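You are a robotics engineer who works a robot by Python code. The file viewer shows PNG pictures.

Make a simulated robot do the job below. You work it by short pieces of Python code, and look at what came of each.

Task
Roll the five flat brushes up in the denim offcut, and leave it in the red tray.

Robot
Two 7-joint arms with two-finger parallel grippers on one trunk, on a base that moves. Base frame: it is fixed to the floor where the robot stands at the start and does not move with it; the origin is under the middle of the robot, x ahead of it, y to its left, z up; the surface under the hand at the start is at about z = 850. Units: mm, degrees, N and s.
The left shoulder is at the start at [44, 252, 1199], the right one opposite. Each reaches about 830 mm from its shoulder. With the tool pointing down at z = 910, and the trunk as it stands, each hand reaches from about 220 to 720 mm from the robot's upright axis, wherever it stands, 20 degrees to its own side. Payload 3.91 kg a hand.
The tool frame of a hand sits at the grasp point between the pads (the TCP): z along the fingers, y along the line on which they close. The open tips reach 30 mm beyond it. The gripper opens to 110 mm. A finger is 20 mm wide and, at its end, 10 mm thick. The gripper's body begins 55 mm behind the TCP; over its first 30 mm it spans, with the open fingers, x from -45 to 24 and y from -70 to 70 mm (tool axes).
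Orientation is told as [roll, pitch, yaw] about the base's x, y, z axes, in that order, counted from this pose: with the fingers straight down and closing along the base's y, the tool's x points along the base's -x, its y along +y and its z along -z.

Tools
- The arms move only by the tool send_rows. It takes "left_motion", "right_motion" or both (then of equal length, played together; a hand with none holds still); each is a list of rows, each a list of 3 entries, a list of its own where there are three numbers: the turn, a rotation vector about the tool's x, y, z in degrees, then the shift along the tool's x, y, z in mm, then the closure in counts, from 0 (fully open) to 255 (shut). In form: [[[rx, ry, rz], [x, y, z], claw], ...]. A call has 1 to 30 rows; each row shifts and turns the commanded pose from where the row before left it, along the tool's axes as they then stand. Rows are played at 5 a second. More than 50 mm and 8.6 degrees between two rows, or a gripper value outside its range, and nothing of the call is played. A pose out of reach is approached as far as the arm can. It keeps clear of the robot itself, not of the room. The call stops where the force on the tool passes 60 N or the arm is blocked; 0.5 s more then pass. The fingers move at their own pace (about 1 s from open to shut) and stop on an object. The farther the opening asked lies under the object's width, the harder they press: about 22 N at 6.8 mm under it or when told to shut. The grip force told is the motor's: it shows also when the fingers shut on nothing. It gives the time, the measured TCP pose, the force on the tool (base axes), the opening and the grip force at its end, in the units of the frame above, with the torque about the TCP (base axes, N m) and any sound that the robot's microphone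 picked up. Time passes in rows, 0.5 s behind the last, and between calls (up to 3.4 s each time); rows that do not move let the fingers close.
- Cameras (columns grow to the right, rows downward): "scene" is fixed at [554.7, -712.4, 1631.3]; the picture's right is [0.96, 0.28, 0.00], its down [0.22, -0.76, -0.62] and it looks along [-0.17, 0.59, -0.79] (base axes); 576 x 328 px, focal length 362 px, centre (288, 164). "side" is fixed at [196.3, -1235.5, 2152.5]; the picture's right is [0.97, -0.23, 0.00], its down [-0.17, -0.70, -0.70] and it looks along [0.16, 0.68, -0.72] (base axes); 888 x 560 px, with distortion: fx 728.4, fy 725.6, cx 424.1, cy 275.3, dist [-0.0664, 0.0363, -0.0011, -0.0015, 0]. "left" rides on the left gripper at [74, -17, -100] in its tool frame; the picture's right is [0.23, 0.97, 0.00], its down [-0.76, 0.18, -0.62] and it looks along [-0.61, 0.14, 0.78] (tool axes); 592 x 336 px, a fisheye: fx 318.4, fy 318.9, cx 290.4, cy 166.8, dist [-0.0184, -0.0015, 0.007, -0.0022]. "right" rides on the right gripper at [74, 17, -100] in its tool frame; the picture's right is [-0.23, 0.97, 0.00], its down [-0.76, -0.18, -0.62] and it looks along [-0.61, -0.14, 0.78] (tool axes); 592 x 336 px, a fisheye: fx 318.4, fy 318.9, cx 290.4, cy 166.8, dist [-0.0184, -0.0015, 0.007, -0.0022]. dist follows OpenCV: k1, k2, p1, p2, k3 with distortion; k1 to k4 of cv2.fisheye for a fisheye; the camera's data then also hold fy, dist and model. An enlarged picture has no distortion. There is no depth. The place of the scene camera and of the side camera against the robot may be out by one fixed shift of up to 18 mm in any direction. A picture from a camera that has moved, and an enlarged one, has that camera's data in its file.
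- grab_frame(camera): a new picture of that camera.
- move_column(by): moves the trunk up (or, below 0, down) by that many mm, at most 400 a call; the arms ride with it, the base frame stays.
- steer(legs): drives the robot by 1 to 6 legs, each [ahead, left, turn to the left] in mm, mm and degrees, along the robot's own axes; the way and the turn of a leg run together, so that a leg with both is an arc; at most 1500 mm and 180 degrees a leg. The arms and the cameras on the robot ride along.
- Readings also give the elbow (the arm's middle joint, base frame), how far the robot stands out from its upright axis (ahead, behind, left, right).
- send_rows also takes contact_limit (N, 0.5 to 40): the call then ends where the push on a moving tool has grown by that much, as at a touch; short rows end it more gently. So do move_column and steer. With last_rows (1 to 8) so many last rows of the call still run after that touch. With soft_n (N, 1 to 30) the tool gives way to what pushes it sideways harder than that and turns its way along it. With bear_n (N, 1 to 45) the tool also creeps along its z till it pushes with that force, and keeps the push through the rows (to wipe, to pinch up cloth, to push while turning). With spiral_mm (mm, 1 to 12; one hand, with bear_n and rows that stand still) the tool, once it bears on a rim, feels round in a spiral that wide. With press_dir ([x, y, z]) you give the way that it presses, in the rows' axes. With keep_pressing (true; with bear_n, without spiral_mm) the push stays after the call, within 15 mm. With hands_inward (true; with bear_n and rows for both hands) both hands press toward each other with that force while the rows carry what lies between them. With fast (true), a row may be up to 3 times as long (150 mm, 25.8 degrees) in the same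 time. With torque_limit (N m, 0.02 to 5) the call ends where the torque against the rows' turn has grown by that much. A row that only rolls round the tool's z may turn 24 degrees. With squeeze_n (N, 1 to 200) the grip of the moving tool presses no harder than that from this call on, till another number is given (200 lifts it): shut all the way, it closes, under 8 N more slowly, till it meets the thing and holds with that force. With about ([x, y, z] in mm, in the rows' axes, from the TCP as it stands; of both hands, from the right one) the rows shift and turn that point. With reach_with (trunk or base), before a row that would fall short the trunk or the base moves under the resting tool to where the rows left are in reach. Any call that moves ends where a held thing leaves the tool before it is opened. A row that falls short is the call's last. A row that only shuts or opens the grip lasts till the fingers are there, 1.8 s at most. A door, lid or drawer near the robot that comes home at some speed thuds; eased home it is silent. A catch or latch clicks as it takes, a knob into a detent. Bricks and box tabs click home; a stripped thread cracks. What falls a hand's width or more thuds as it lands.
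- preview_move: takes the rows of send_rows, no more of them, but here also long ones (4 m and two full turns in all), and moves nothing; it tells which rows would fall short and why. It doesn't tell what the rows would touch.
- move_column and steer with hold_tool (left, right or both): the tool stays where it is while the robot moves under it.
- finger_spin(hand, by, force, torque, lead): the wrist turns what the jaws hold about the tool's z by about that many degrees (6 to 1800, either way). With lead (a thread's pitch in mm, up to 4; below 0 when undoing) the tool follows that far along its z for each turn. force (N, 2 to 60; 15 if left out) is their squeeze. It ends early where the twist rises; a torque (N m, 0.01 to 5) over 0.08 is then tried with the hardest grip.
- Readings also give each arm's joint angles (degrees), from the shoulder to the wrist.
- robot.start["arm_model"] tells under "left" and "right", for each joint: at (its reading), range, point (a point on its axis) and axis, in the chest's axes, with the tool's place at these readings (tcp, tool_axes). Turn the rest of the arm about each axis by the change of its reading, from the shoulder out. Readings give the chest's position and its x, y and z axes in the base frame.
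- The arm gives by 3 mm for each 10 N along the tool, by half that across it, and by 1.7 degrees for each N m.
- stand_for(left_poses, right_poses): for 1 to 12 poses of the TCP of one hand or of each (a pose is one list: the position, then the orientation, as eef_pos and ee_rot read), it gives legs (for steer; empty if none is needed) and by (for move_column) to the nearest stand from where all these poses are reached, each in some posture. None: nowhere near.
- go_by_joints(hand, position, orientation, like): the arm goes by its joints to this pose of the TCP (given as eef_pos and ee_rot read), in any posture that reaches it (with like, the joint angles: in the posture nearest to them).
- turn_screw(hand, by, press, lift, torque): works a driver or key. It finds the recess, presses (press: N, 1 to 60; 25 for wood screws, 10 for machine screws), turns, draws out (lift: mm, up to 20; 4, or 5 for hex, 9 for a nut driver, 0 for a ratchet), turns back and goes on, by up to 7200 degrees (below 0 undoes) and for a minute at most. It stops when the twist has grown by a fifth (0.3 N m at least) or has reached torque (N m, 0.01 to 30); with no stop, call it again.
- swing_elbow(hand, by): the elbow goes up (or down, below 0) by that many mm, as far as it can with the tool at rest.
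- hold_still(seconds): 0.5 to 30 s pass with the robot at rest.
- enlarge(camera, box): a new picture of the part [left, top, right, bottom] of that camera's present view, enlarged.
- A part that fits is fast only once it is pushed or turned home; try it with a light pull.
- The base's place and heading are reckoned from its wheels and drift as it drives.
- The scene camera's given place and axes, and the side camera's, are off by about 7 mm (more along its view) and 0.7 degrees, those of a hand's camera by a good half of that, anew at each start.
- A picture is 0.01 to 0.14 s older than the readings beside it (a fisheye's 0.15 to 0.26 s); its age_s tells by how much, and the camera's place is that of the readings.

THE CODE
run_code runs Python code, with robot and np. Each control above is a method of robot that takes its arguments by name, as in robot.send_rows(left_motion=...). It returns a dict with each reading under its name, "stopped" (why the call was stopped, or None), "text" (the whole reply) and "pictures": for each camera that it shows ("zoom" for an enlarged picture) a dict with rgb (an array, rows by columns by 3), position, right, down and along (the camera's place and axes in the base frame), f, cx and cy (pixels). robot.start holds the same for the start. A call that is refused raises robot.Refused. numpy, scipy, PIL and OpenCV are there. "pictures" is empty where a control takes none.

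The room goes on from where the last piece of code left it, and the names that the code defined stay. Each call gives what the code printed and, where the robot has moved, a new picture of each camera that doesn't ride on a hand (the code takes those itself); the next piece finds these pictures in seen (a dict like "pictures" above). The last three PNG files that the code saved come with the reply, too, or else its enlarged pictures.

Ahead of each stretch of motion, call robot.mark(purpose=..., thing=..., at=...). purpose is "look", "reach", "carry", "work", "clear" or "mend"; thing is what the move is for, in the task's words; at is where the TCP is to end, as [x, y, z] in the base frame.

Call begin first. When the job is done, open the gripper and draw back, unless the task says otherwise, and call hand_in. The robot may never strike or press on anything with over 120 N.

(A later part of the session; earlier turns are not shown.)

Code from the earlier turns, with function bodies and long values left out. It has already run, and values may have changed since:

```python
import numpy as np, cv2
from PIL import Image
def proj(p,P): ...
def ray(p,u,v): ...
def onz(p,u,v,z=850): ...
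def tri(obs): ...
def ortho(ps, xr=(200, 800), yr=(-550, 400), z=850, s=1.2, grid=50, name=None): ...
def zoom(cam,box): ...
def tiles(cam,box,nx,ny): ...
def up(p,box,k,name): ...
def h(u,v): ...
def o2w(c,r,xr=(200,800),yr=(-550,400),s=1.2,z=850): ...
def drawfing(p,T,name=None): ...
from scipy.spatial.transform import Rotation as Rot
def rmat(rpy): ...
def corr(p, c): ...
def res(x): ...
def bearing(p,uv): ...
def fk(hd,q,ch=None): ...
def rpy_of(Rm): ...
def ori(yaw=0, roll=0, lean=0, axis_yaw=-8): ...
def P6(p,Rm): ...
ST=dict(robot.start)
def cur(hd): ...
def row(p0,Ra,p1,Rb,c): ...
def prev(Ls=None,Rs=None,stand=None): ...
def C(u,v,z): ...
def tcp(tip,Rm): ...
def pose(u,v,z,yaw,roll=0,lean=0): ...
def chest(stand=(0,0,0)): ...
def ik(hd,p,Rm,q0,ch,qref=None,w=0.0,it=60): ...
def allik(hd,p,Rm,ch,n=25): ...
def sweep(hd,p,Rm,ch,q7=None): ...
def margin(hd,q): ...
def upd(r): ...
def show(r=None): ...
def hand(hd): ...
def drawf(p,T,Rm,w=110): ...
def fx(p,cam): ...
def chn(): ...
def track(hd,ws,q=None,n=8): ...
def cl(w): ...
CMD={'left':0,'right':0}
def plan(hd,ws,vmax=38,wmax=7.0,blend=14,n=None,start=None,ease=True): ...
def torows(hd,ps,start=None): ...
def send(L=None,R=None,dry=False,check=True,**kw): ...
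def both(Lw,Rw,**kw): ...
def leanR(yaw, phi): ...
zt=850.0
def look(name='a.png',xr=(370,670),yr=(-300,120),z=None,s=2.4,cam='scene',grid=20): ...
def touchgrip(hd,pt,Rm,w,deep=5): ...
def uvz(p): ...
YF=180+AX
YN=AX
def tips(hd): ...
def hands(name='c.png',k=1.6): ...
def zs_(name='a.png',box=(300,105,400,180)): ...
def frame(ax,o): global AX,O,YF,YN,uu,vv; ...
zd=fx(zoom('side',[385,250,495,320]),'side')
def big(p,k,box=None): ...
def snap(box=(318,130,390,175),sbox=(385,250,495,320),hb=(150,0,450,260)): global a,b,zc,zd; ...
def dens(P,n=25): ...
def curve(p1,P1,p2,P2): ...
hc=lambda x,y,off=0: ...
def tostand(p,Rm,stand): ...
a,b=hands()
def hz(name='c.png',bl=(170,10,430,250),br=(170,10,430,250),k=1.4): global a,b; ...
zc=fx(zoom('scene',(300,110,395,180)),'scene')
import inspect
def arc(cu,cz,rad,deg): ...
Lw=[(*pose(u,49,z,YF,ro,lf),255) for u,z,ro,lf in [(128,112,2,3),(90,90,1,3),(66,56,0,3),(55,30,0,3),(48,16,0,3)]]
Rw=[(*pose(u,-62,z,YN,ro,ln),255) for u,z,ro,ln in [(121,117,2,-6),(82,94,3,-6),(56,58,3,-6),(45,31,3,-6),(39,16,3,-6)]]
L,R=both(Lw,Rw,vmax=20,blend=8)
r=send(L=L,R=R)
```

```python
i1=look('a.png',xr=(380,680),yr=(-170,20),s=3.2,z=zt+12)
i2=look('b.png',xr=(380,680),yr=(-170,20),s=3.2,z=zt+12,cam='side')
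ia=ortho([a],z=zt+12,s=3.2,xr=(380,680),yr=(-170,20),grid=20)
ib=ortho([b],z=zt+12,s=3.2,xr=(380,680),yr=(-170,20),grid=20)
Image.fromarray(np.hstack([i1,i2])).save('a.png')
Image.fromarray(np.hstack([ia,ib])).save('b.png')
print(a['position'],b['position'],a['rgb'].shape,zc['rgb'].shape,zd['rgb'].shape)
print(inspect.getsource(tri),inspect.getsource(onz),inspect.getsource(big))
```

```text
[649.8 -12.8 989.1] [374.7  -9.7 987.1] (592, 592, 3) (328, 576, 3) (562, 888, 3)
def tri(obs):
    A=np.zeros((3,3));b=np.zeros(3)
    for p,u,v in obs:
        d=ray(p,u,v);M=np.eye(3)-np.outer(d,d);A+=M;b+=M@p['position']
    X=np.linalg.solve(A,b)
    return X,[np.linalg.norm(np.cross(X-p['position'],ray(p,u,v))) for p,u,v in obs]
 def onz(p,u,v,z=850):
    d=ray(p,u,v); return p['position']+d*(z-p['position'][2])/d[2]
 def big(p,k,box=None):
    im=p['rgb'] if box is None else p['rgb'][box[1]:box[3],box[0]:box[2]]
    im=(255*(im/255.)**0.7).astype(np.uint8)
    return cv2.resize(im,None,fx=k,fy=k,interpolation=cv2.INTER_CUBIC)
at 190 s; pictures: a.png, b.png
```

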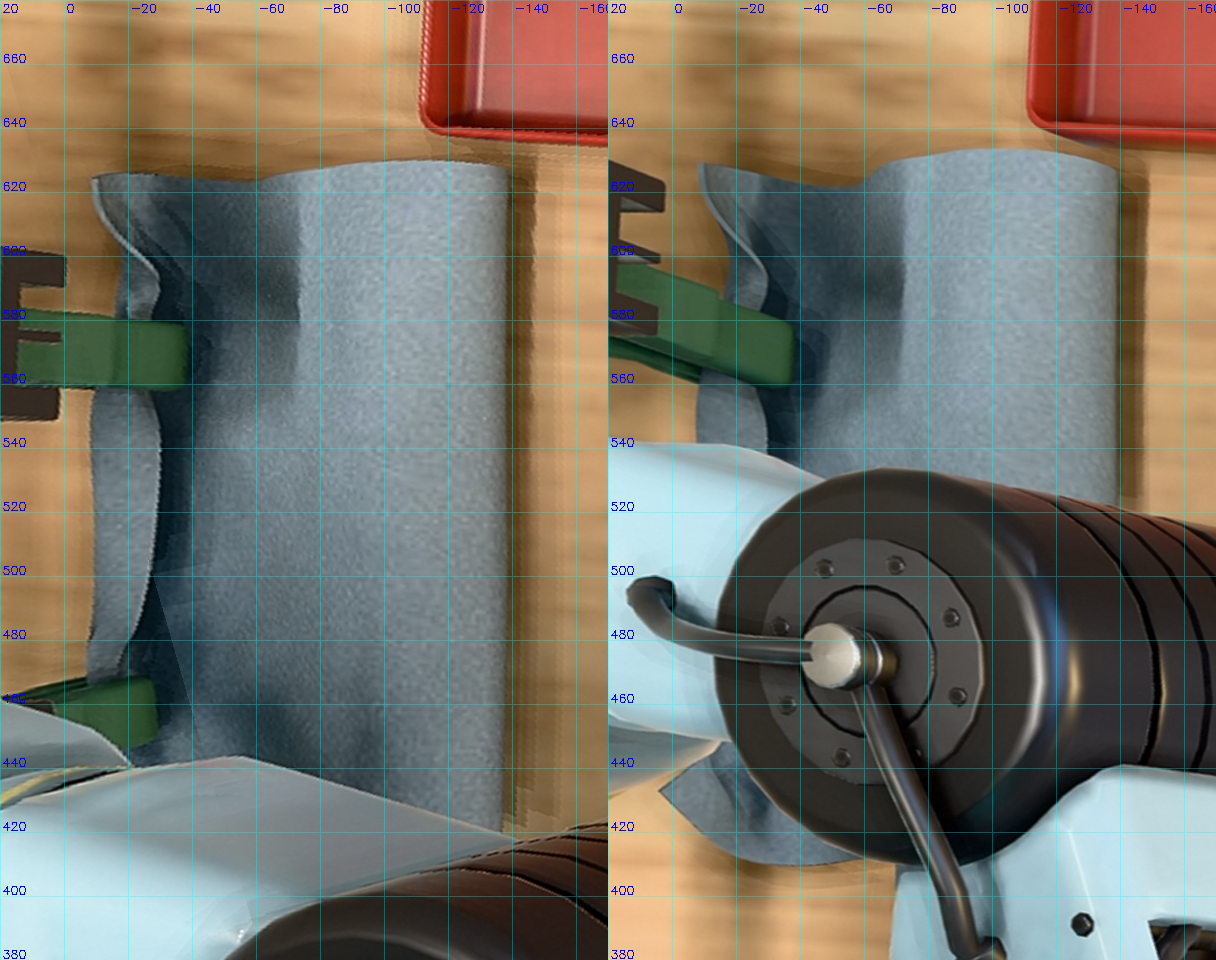

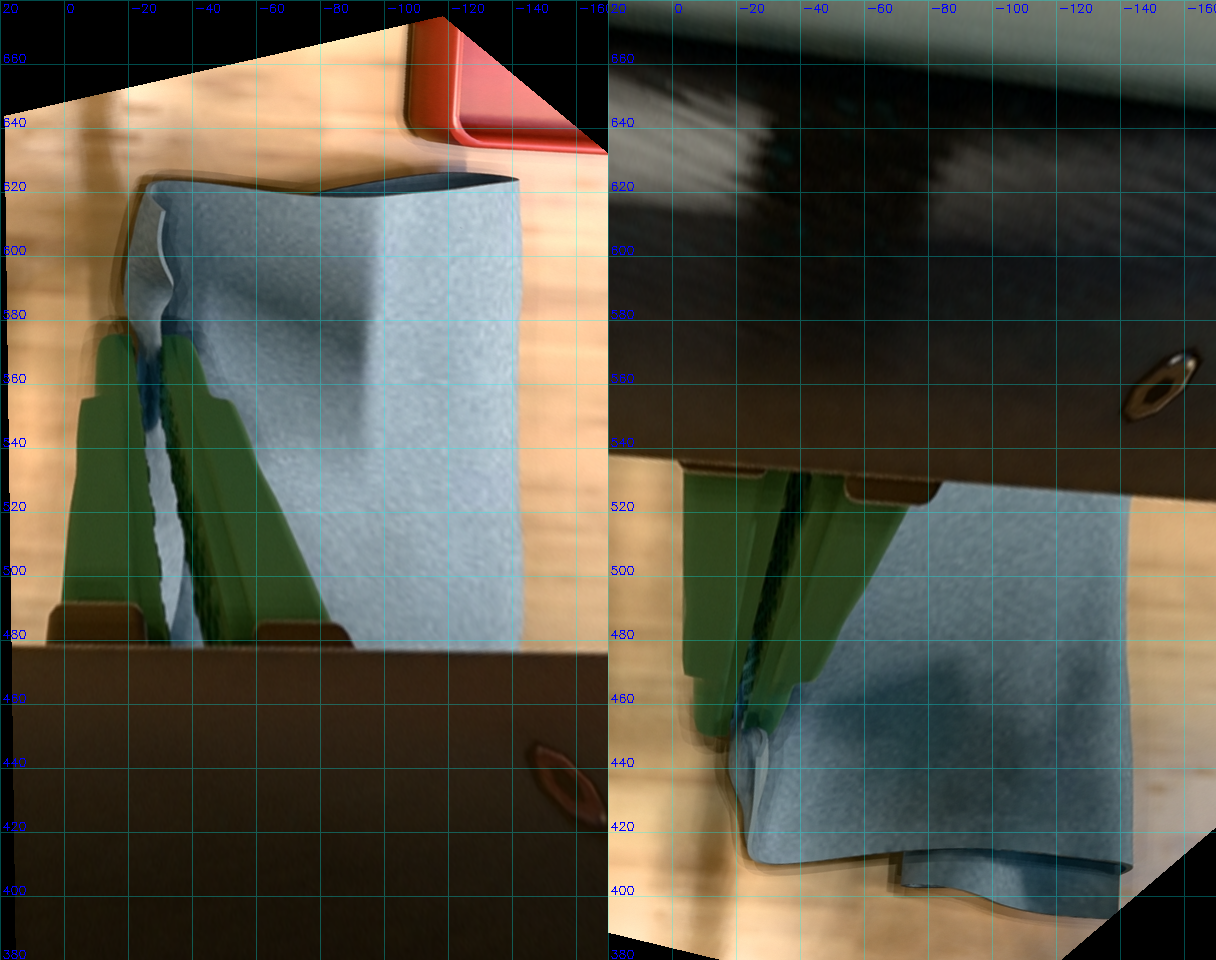

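```python
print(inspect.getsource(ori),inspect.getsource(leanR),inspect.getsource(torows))
def tp(x,y,z,yaw,tilt=0,lean=0):
    # fingertip pose in base frame; tilt + = body leans ahead (+x)
    Rm=Rot.from_euler('y',tilt,degrees=True).as_matrix()@ori(yaw,0,0,0)
    return np.array([x,y,850+z])-30*Rm[:,2],Rm
G=pose(127,-5,5,179.5,0,0)
mid=pose(110,-30,90,90,0,0)
for tilt in (0,-4,-8,-12):
    print(tilt,prev(Rs=[(*pose(60,-62,70,YN,3,-6),100),(*mid,100),(*G,100),(*tp(560,-200,70,130),100),(*tp(672,-260,30,87,tilt),100),(*tp(672,-260,6,87,tilt),100)],Ls=[(*pose(40,60,70,YF,0,3),200)]+[(*pose(-40,110,150,YF,0,0),200)]*5))
print(robot.start['arm_model']['right'])
print(ST['text'] if 'text' in ST else ST.keys())
```

```text
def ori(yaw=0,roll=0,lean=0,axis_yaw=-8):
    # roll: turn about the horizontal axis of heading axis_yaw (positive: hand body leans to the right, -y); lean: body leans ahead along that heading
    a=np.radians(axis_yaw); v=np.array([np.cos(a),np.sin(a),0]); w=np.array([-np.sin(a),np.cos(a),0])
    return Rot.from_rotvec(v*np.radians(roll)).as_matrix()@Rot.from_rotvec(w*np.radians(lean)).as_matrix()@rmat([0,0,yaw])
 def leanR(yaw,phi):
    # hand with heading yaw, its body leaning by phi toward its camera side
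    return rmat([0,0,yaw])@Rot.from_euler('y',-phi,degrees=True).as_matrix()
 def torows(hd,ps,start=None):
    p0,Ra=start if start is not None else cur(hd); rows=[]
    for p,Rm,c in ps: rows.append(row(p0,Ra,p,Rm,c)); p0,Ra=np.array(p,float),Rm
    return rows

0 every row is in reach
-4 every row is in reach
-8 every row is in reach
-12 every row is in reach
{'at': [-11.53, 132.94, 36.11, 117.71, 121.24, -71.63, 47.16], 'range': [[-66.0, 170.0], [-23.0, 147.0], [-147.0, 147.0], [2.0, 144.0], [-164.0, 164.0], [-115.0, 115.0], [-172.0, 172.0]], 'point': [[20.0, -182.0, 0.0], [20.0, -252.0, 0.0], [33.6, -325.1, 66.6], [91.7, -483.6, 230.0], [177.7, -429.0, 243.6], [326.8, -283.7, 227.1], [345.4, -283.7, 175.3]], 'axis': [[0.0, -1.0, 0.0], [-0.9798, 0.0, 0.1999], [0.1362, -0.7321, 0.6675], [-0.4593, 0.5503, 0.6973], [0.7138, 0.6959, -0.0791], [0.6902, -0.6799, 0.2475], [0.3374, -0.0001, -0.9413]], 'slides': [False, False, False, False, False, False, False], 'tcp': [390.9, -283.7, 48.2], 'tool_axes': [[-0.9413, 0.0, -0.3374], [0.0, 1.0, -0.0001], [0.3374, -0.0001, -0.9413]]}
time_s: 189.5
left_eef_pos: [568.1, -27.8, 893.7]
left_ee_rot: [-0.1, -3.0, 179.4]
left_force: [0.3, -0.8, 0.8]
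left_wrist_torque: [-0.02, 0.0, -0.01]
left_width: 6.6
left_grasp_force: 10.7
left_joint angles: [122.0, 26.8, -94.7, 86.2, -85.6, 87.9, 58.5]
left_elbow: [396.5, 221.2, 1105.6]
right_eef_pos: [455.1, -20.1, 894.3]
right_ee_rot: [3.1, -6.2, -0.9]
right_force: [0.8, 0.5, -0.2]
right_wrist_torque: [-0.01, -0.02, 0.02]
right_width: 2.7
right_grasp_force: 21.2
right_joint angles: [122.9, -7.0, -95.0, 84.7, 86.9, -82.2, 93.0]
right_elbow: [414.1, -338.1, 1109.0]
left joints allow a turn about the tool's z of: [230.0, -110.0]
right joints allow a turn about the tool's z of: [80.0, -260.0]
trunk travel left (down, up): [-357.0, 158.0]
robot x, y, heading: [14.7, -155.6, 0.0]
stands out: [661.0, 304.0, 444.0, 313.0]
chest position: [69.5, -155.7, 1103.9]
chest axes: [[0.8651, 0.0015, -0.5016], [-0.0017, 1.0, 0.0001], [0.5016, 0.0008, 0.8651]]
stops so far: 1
at 190 s; pictures: scene, side
```

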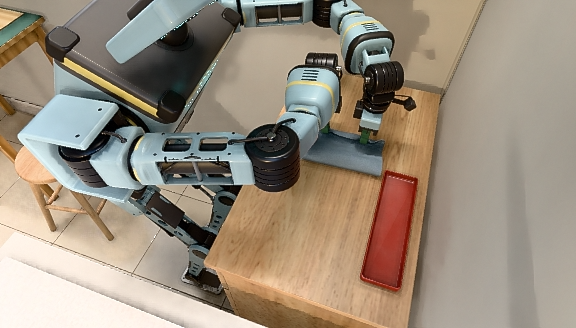

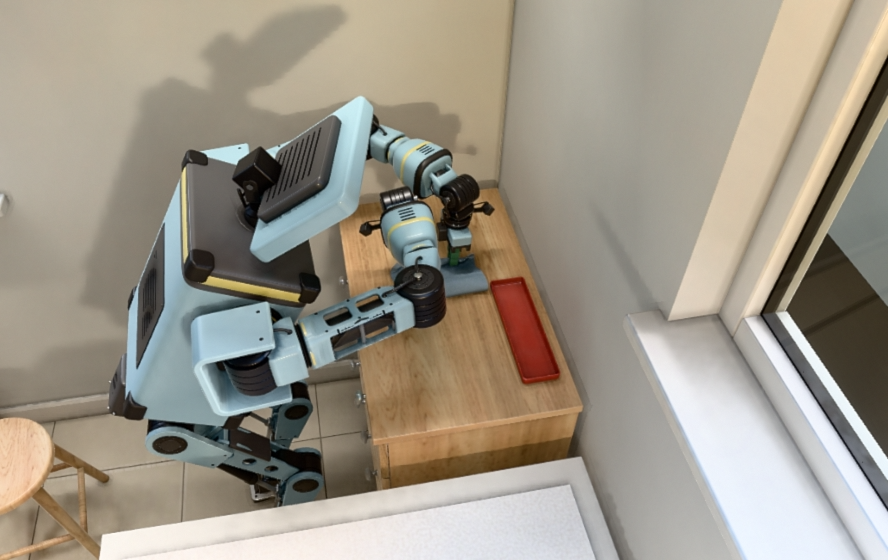

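```python
for cand in [(640,40,170,179.5,0),(650,60,170,179.5,0),(660,70,150,179.5,0),(660,80,190,179.5,-5),(670,90,150,179.5,0)]:
    x,y,z,yw,t=cand
    w=[pose(45,55,60,YF,0,3),tp(x,y,z,yw,t)]
    print(cand); track('left',w)
```

```text
(640, 40, 170, 179.5, 0)
   [576.2 -23.5 940. ] err 0.0 [125.9  26.6 -92.6  84.3 -82.3  92.2  57. ] elbow [ 395.6  219.3 1124.1]
   [ 640.   40. 1050.] err 0.0 [134.8  24.8 -89.9  63.8 -80.7 101.5  39.3] elbow [ 390.5  209.4 1174. ]
(650, 60, 170, 179.5, 0)
   [576.2 -23.5 940. ] err 0.0 [125.9  26.6 -92.6  84.3 -82.3  92.2  57. ] elbow [ 395.6  219.3 1124.1]
   [ 650.   60. 1050.] err 0.0 [134.8  25.3 -90.2  60.5 -81.3 101.7  35.4] elbow [ 389.7  212.  1173.2]
(660, 70, 150, 179.5, 0)
   [576.2 -23.5 940. ] err 0.0 [125.9  26.6 -92.6  84.3 -82.3  92.2  57. ] elbow [ 395.6  219.3 1124.1]
   [ 660.   70. 1030.] err 0.0 [133.   25.4 -91.   58.5 -82.4  99.9  33.1] elbow [ 392.   212.4 1163.2]
(660, 80, 190, 179.5, -5)
   [576.2 -23.5 940. ] err 0.0 [125.9  26.6 -92.6  84.3 -82.3  92.2  57. ] elbow [ 395.6  219.3 1124.1]
   [ 657.4   80.  1069.9] err 0.0 [136.6  28.2 -89.7  62.4 -83.6  99.7  34.2] elbow [ 381.1  227.6 1181.2]
(670, 90, 150, 179.5, 0)
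   [576.2 -23.5 940. ] err 0.0 [125.9  26.6 -92.6  84.3 -82.3  92.2  57. ] elbow [ 395.6  219.3 1124.1]
   [ 670.   90. 1030.] err 0.0 [132.9  25.3 -91.3  54.3 -83.  100.1  28.9] elbow [ 392.3  212.1 1162.6]
at 190 s; pictures: none, as the robot has not moved
```

```python
pl,Rl=cur('left');pr,Rr=cur('right')
c=cl(30); cw=cl(92)
CMD['left']=CMD['right']=c
Lw=[(*pose(47,50,55,YF,0,3),c),(*tp(645,65,160,179.5),c)]
L=plan('left',Lw,vmax=34,blend=12)
Rw=[(*pose(42,-62,50,YN+4,3,-5),c),(*pose(70,-58,85,50,1,-2),cl(50)),(*pose(105,-30,85,115,0,0),cl(75)),(*pose(124,-5,62,179.5,0,0),cw)]
R=plan('right',Rw,vmax=34,wmax=8.3,blend=12)
L=[(pl,Rl,c)]*2+L; R=[(pr,Rr,c)]*2+R
CMD['left']=CMD['right']=255
print(len(L),len(R))
for i,r_ in enumerate(R): 
    l=L[min(i,len(L)-1)]
    print(l[0],r_[0],np.degrees(np.arctan2(-r_[1][1,0],-r_[1][0,0])).round(0),r_[2])
send(L=L,R=R,dry=True)
```

```text
10 27
[568.1 -27.8 893.7] [455.1 -20.1 894.3] -1.0 185
[568.1 -27.8 893.7] [455.1 -20.1 894.3] -1.0 185
[569.  -27.1 905.1] [455.1 -20.4 905.8] 0.0 185
[571.5 -24.8 927.3] [455.1 -21.5 925.5] 4.0 185
[583.2 -10.7 952. ] [455.9 -25.5 935.7] 11.0 177
[598.4   8.  973.8] [456.8 -30.2 941.8] 19.0 169
[613.7  26.7 995.5] [457.7 -34.8 947.8] 27.0 162
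[ 629.    45.4 1017.2] [458.6 -39.4 953.8] 35.0 154
[ 639.7   58.5 1032.4] [459.6 -44.  959.8] 43.0 146
[ 645.   65. 1040.] [461.1 -48.6 964.5] 51.0 138
[ 645.   65. 1040.] [464.4 -52.9 965. ] 59.0 131
[ 645.   65. 1040.] [467.9 -57.2 965. ] 67.0 124
[ 645.   65. 1040.] [471.5 -61.4 965. ] 75.0 117
[ 645.   65. 1040.] [475.  -65.7 965. ] 83.0 109
[ 645.   65. 1040.] [478.5 -70.  965. ] 91.0 102
[ 645.   65. 1040.] [482.1 -74.3 965. ] 99.0 95
[ 645.   65. 1040.] [485.6 -78.5 965. ] 107.0 88
[ 645.   65. 1040.] [489.1 -82.5 964.6] 115.0 81
[ 645.   65. 1040.] [492.2 -85.2 962.1] 123.0 76
[ 645.   65. 1040.] [495.3 -87.5 959.3] 131.0 71
[ 645.   65. 1040.] [498.4 -89.9 956.4] 139.0 66
[ 645.   65. 1040.] [501.5 -92.3 953.5] 147.0 62
[ 645.   65. 1040.] [504.5 -94.7 950.7] 155.0 57
[ 645.   65. 1040.] [507.6 -97.1 947.8] 163.0 52
[ 645.   65. 1040.] [510.7 -99.5 945. ] 171.0 47
[ 645.   65. 1040.] [ 512.8 -101.1  943. ] 177.0 44
[ 645.   65. 1040.] [ 513.9 -102.   942. ] 180.0 42
27 rows: every row is in reach
at 190 s; pictures: scene, side
```

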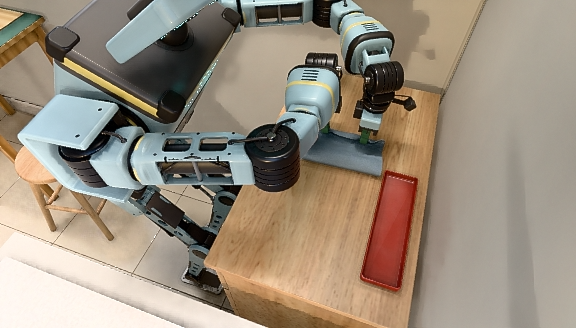

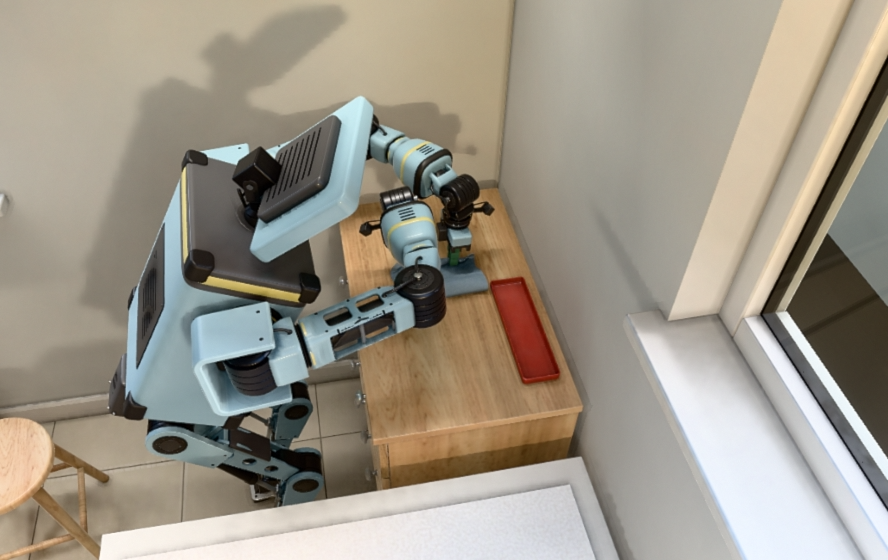

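```python
robot.mark(purpose='reach',thing='roll of brushes in the denim offcut',at=[float(x) for x in R[-1][0]])
r=send(L=L,R=R); show(r); print(tips('left'),tips('right'))
snap(box=(300,120,400,195),sbox=(385,235,505,320),hb=(60,0,530,300))
hz(bl=(180,0,591,300),br=(90,0,500,300),k=1.3)
```

```text
stopped: None
left pos [647.9, 66.6, 1040.8] rot [-0.1, -0.2, 179.4] F [0.1, -0.1, 0.5] w 29.6 g 0.1 
    q [134.5, 26.6, -90.5, 61.9, -81.4, 101.2, 35.4] elbow [387.2, 218.6, 1166.1]
right pos [512.9, -100.6, 942.7] rot [-0.1, -0.2, 179.7] F [-0.2, 0.1, -0.3] w 91.8 g 0.0 
    q [123.0, 3.1, -86.3, 80.7, 92.1, -94.1, -101.8] elbow [421.4, -397.3, 1108.6]
base [14.7, -155.6, 0.0] chest [70.2, -154.6, 1102.6] t 196.1
[-45.8 127.4 160.8] [122.6  -6.1  62.7]
at 196 s; pictures: scene, side, a.png, b.png, c.png
```

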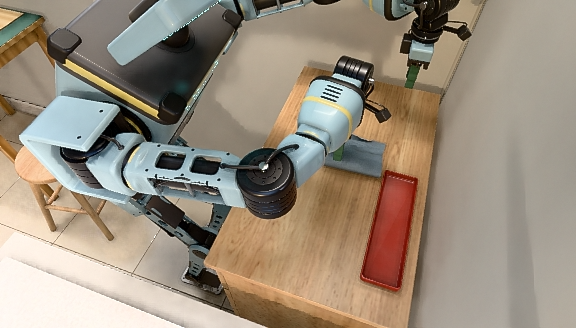

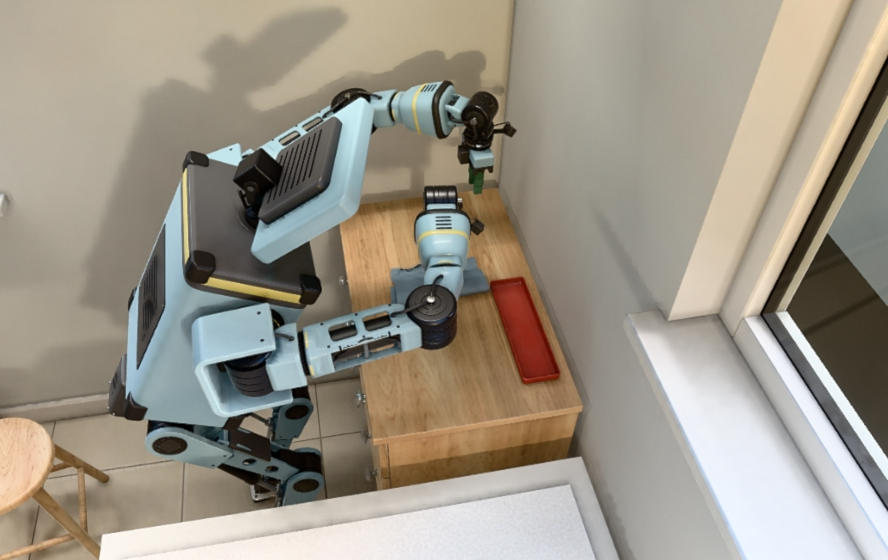

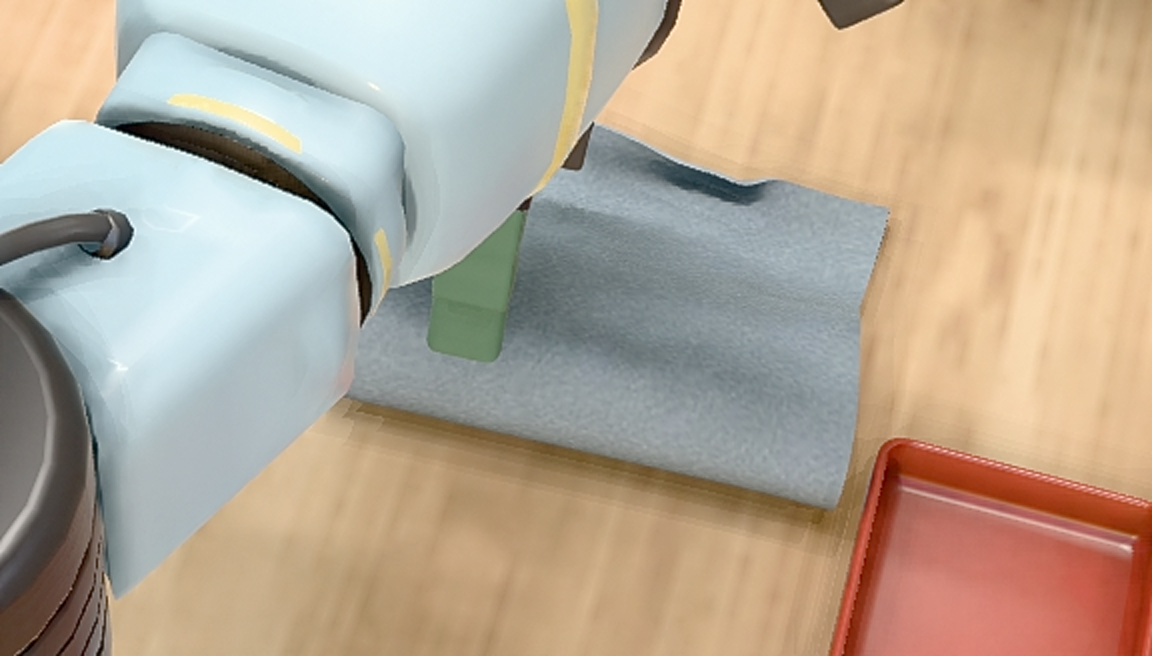

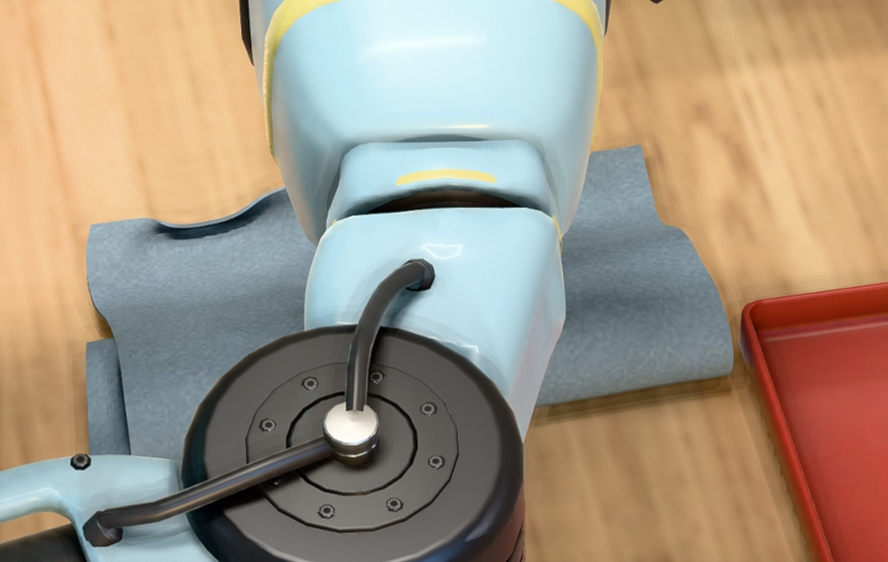

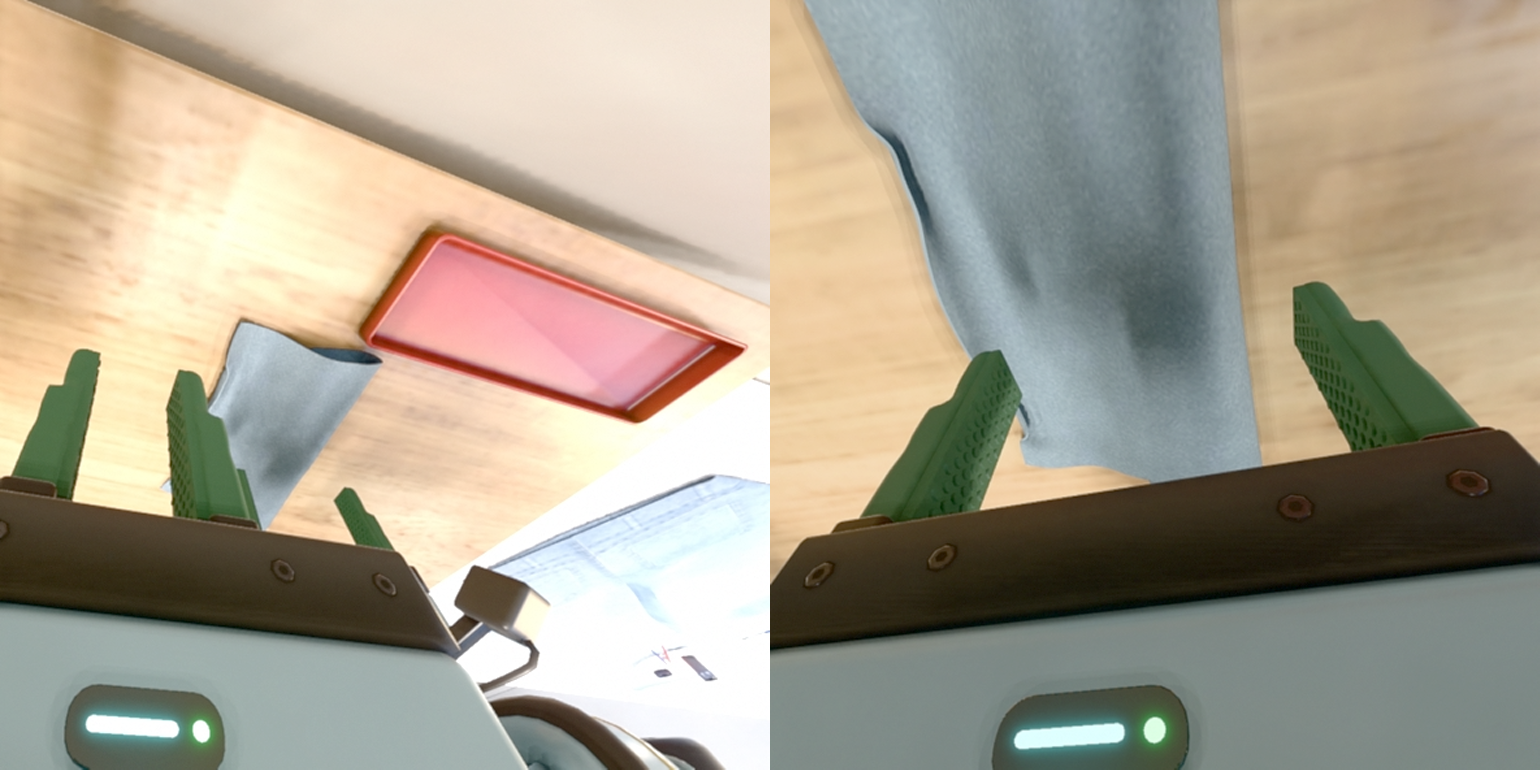

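```python
pb=[fx(q,'right') for q in tiles('right',[130,3,420,230],1,1)]
ib=ortho(pb,z=zt+12,s=3.2,xr=(380,660),yr=(-170,20),grid=20)
i2=look('b.png',xr=(380,660),yr=(-170,20),s=3.2,z=zt+12,cam='side')
Image.fromarray(np.hstack([ib,i2])).save('a.png')
a=fx(zoom('left',(255,135,405,255)),'left'); Image.fromarray(big(a,2)).save('b.png')
_=look('c.png',xr=(590,790),yr=(-440,-80),s=3.2,z=zt+22)
```

```text
at 196 s; pictures: a.png, b.png, c.png
```

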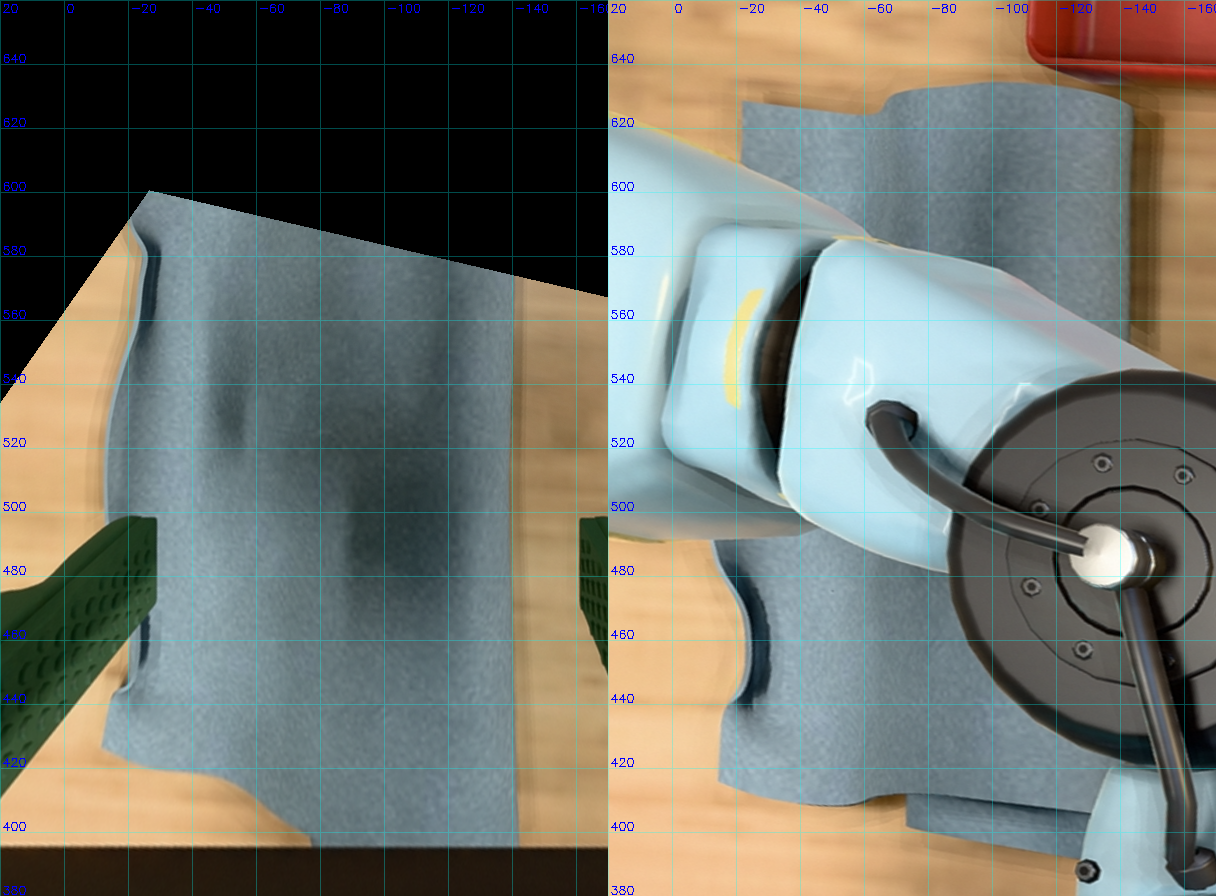

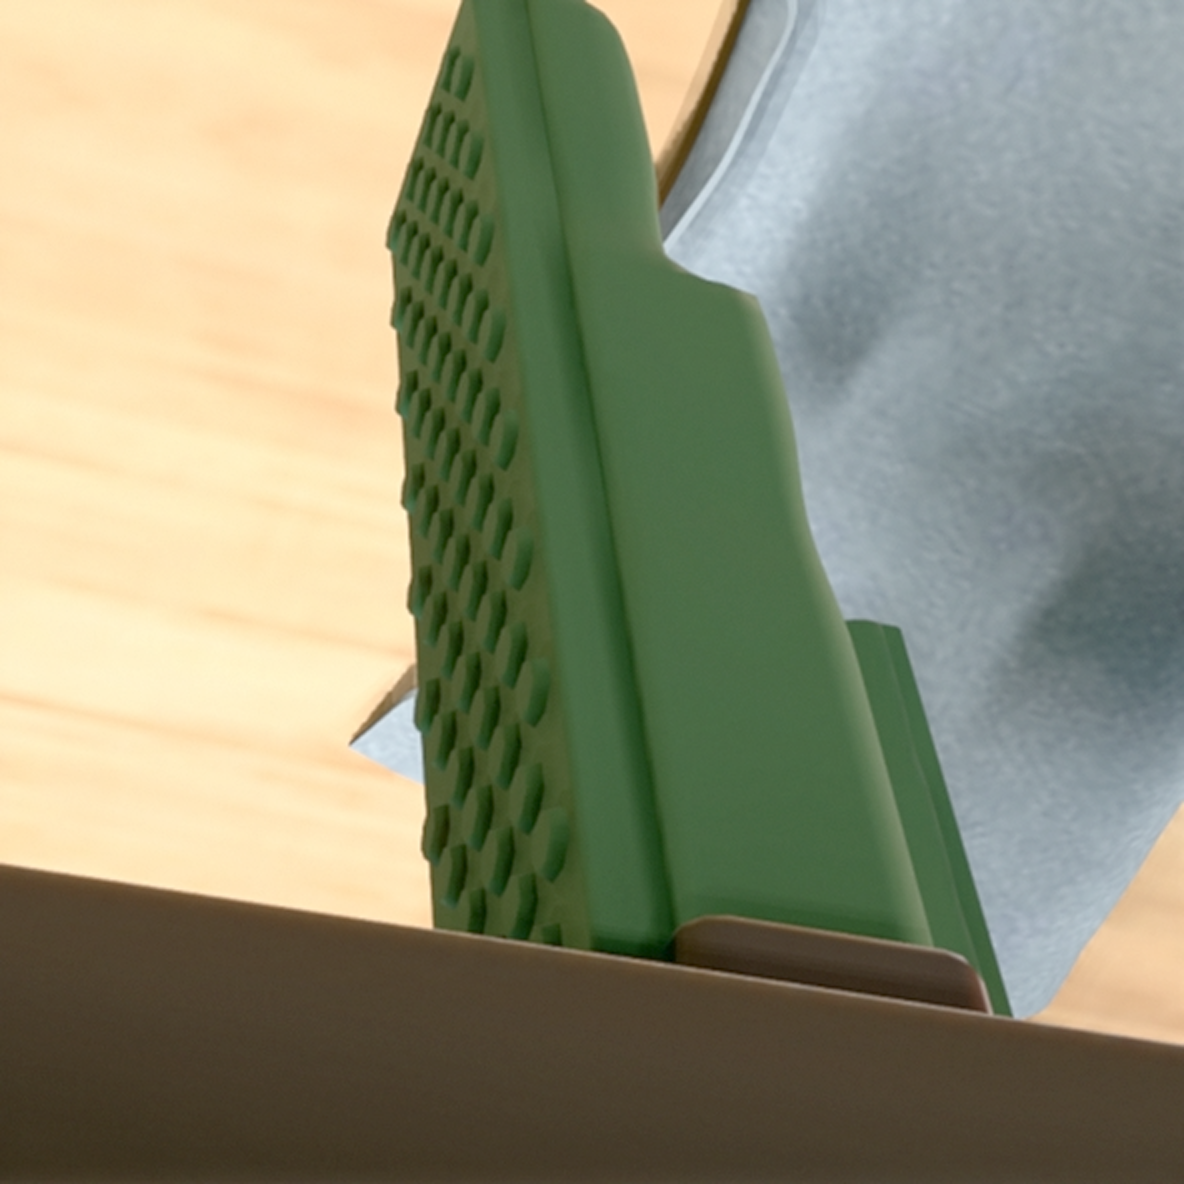

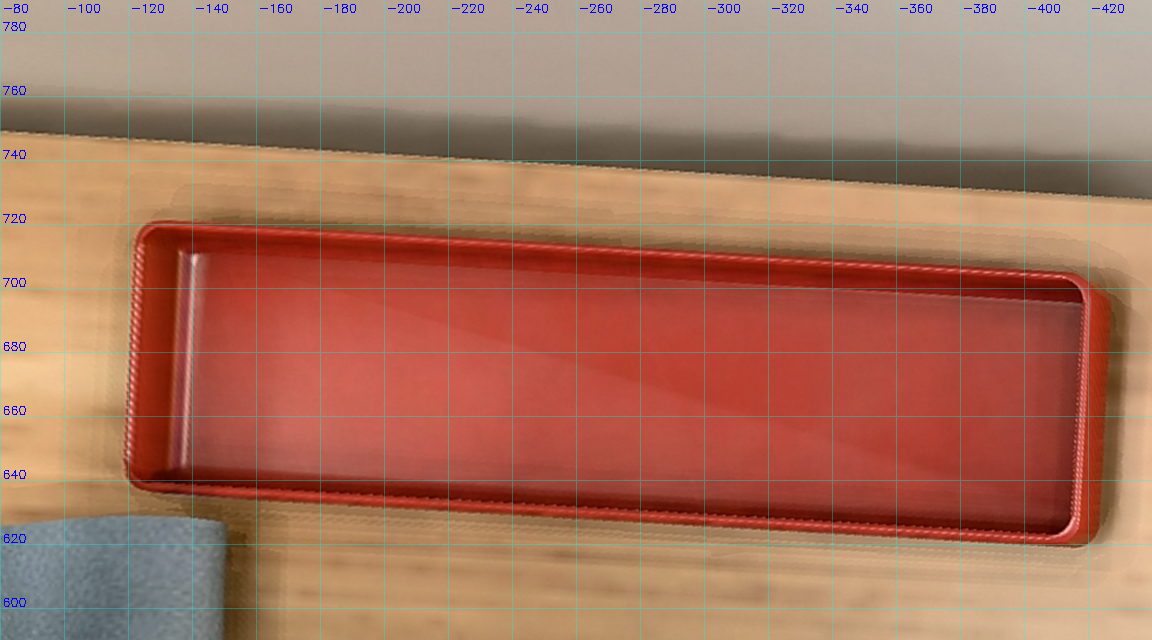

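```python
f=fx(hand('left'),'left')
uv=proj(f,np.array([[625,-20,850],[625,-145,880],[560,-20,850],[560,-145,880],[640,-145,850]])); print(uv)
l,t=uv.min(0)-6; rr,bb=uv.max(0)+6
a=fx(zoom('left',(l,t,rr,bb)),'left'); Image.fromarray(big(a,2)).save('b.png')
uv=proj(f,np.array([[x,y,872] for x in (600,740) for y in (-100,-440)])); l,t=np.maximum(uv.min(0)-3,0); rr,bb=np.minimum(uv.max(0)+3,(591,335))
q=fx(zoom('left',(l,t,rr,bb)),'left')
_=ortho([q],z=zt+22,s=3.2,xr=(590,790),yr=(-440,-80),grid=20,name='c.png')
```

```text
[[368.3  76.7]
 [478.  120.9]
 [348.4 130.4]
 [451.1 167.6]
 [471.7  96.1]]
at 196 s; pictures: b.png, c.png
```

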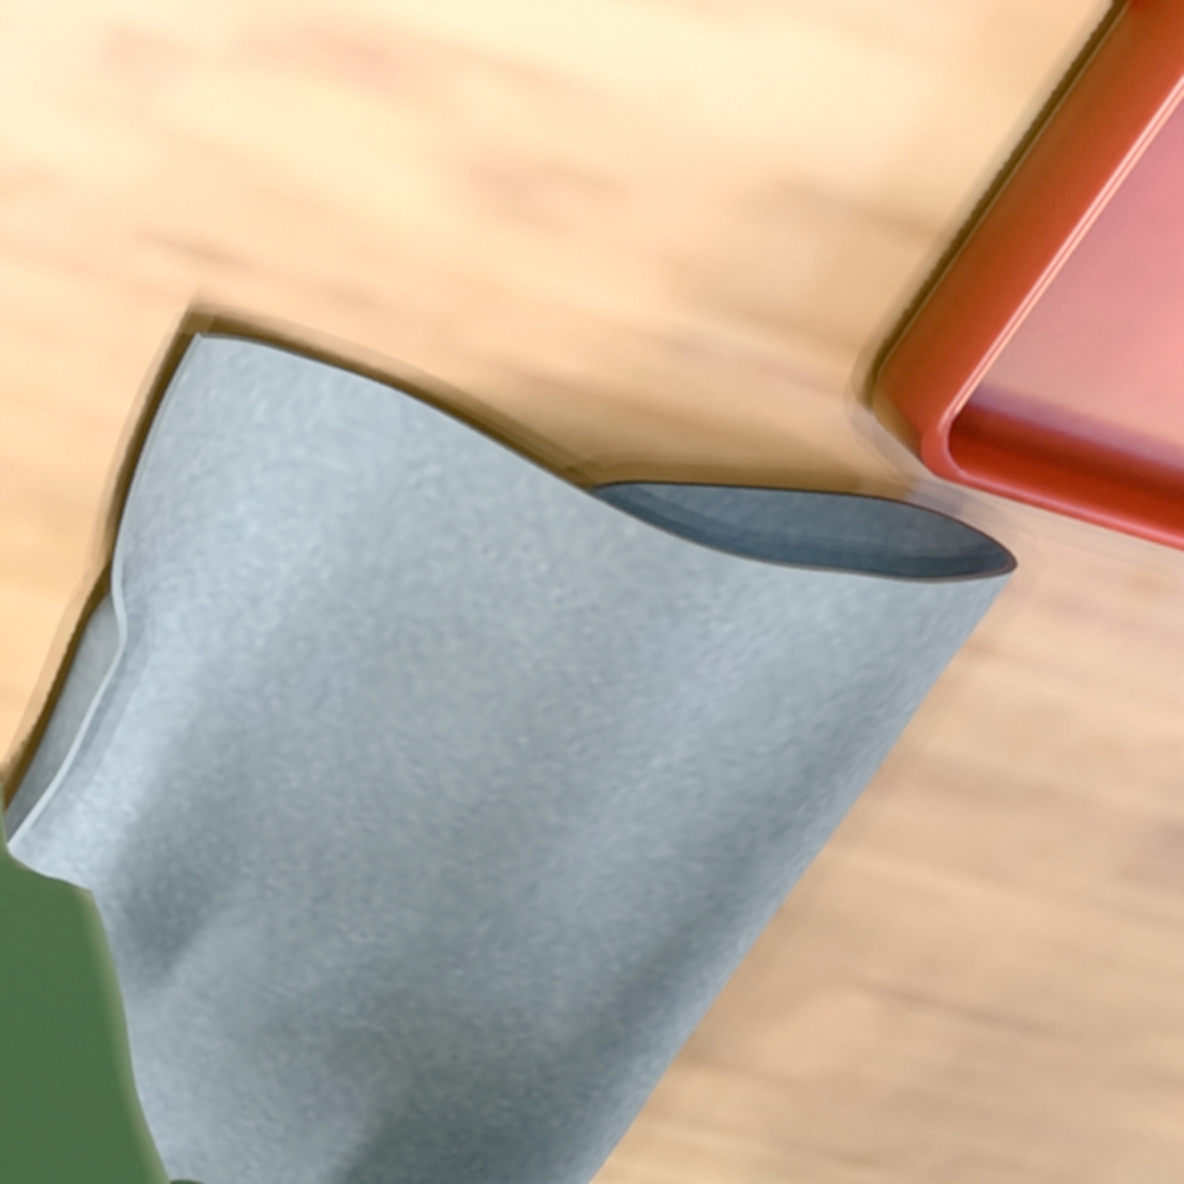

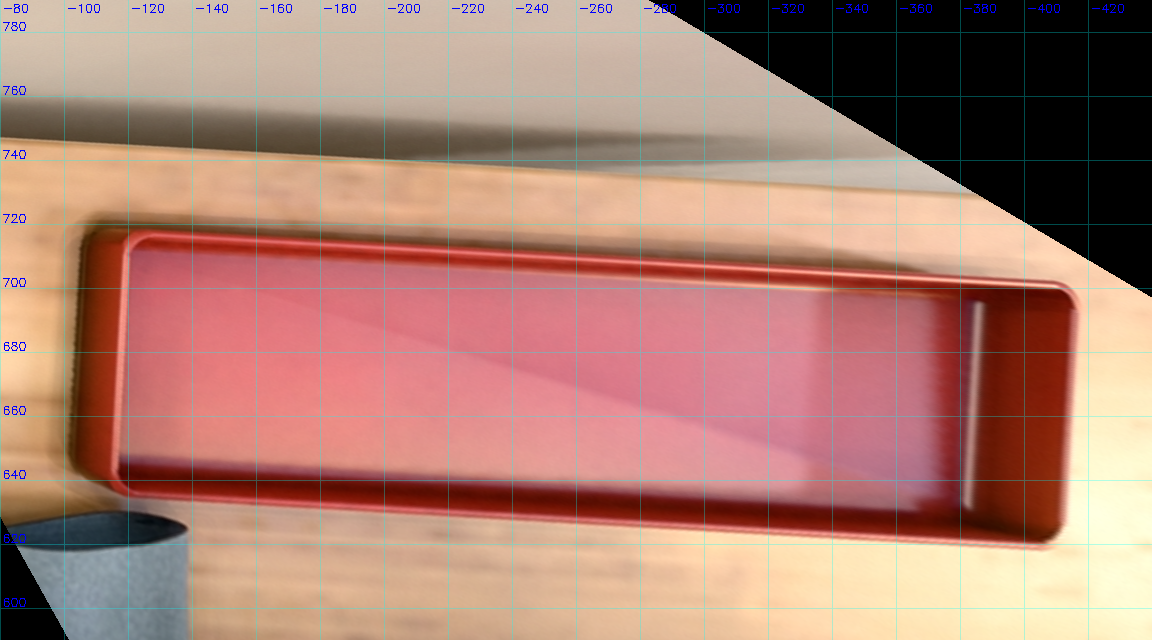

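```python
YG=179.5
Rw=[(*tp(516,-109,34,YG),cl(82)),(*tp(517,-109,4,YG),cl(80))]
R=plan('right',Rw,vmax=16,blend=6)
R+=[(*tp(517,-107,4,YG),cl(70)),(*tp(517,-105,4,YG),cl(62))]
robot.mark(purpose='reach',thing='roll of brushes in the denim offcut',at=[float(x) for x in R[-1][0]])
r=send(R=R); show(r); print(tips('right'))
def views(lb=(340,60,490,180),rb=(130,0,430,240),sb=(300,120,400,195)):
    global a,b,zc
    a=fx(zoom('left',lb),'left'); b=fx(zoom('right',rb),'right'); zc=fx(zoom('scene',sb),'scene')
    ia,ib=big(a,1.4),big(b,1.4); hh=min(len(ia),len(ib))
    Image.fromarray(np.hstack([ia[:hh],ib[:hh]])).save('c.png'); Image.fromarray(big(zc,2)).save('a.png')
views()
```

```text
stopped: None
left pos [648.0, 66.5, 1040.7] rot [-0.1, -0.2, 179.4] F [0.5, -0.4, -0.1] w 29.6 g 0.1 
    q [134.1, 26.6, -90.6, 62.0, -81.5, 101.0, 35.4] elbow [387.0, 221.2, 1166.2]
right pos [517.6, -105.5, 884.8] rot [-0.2, -0.1, 179.7] F [-0.3, 0.1, 0.0] w 62.1 g 0.4 
    q [117.9, 4.0, -90.2, 81.0, 87.8, -89.1, -102.5] elbow [420.8, -399.6, 1082.2]
base [14.8, -155.6, 0.0] chest [68.2, -154.9, 1104.1] t 198.0
[127.4  -1.3   4.8]
at 199 s; pictures: scene, side, c.png, a.png
```

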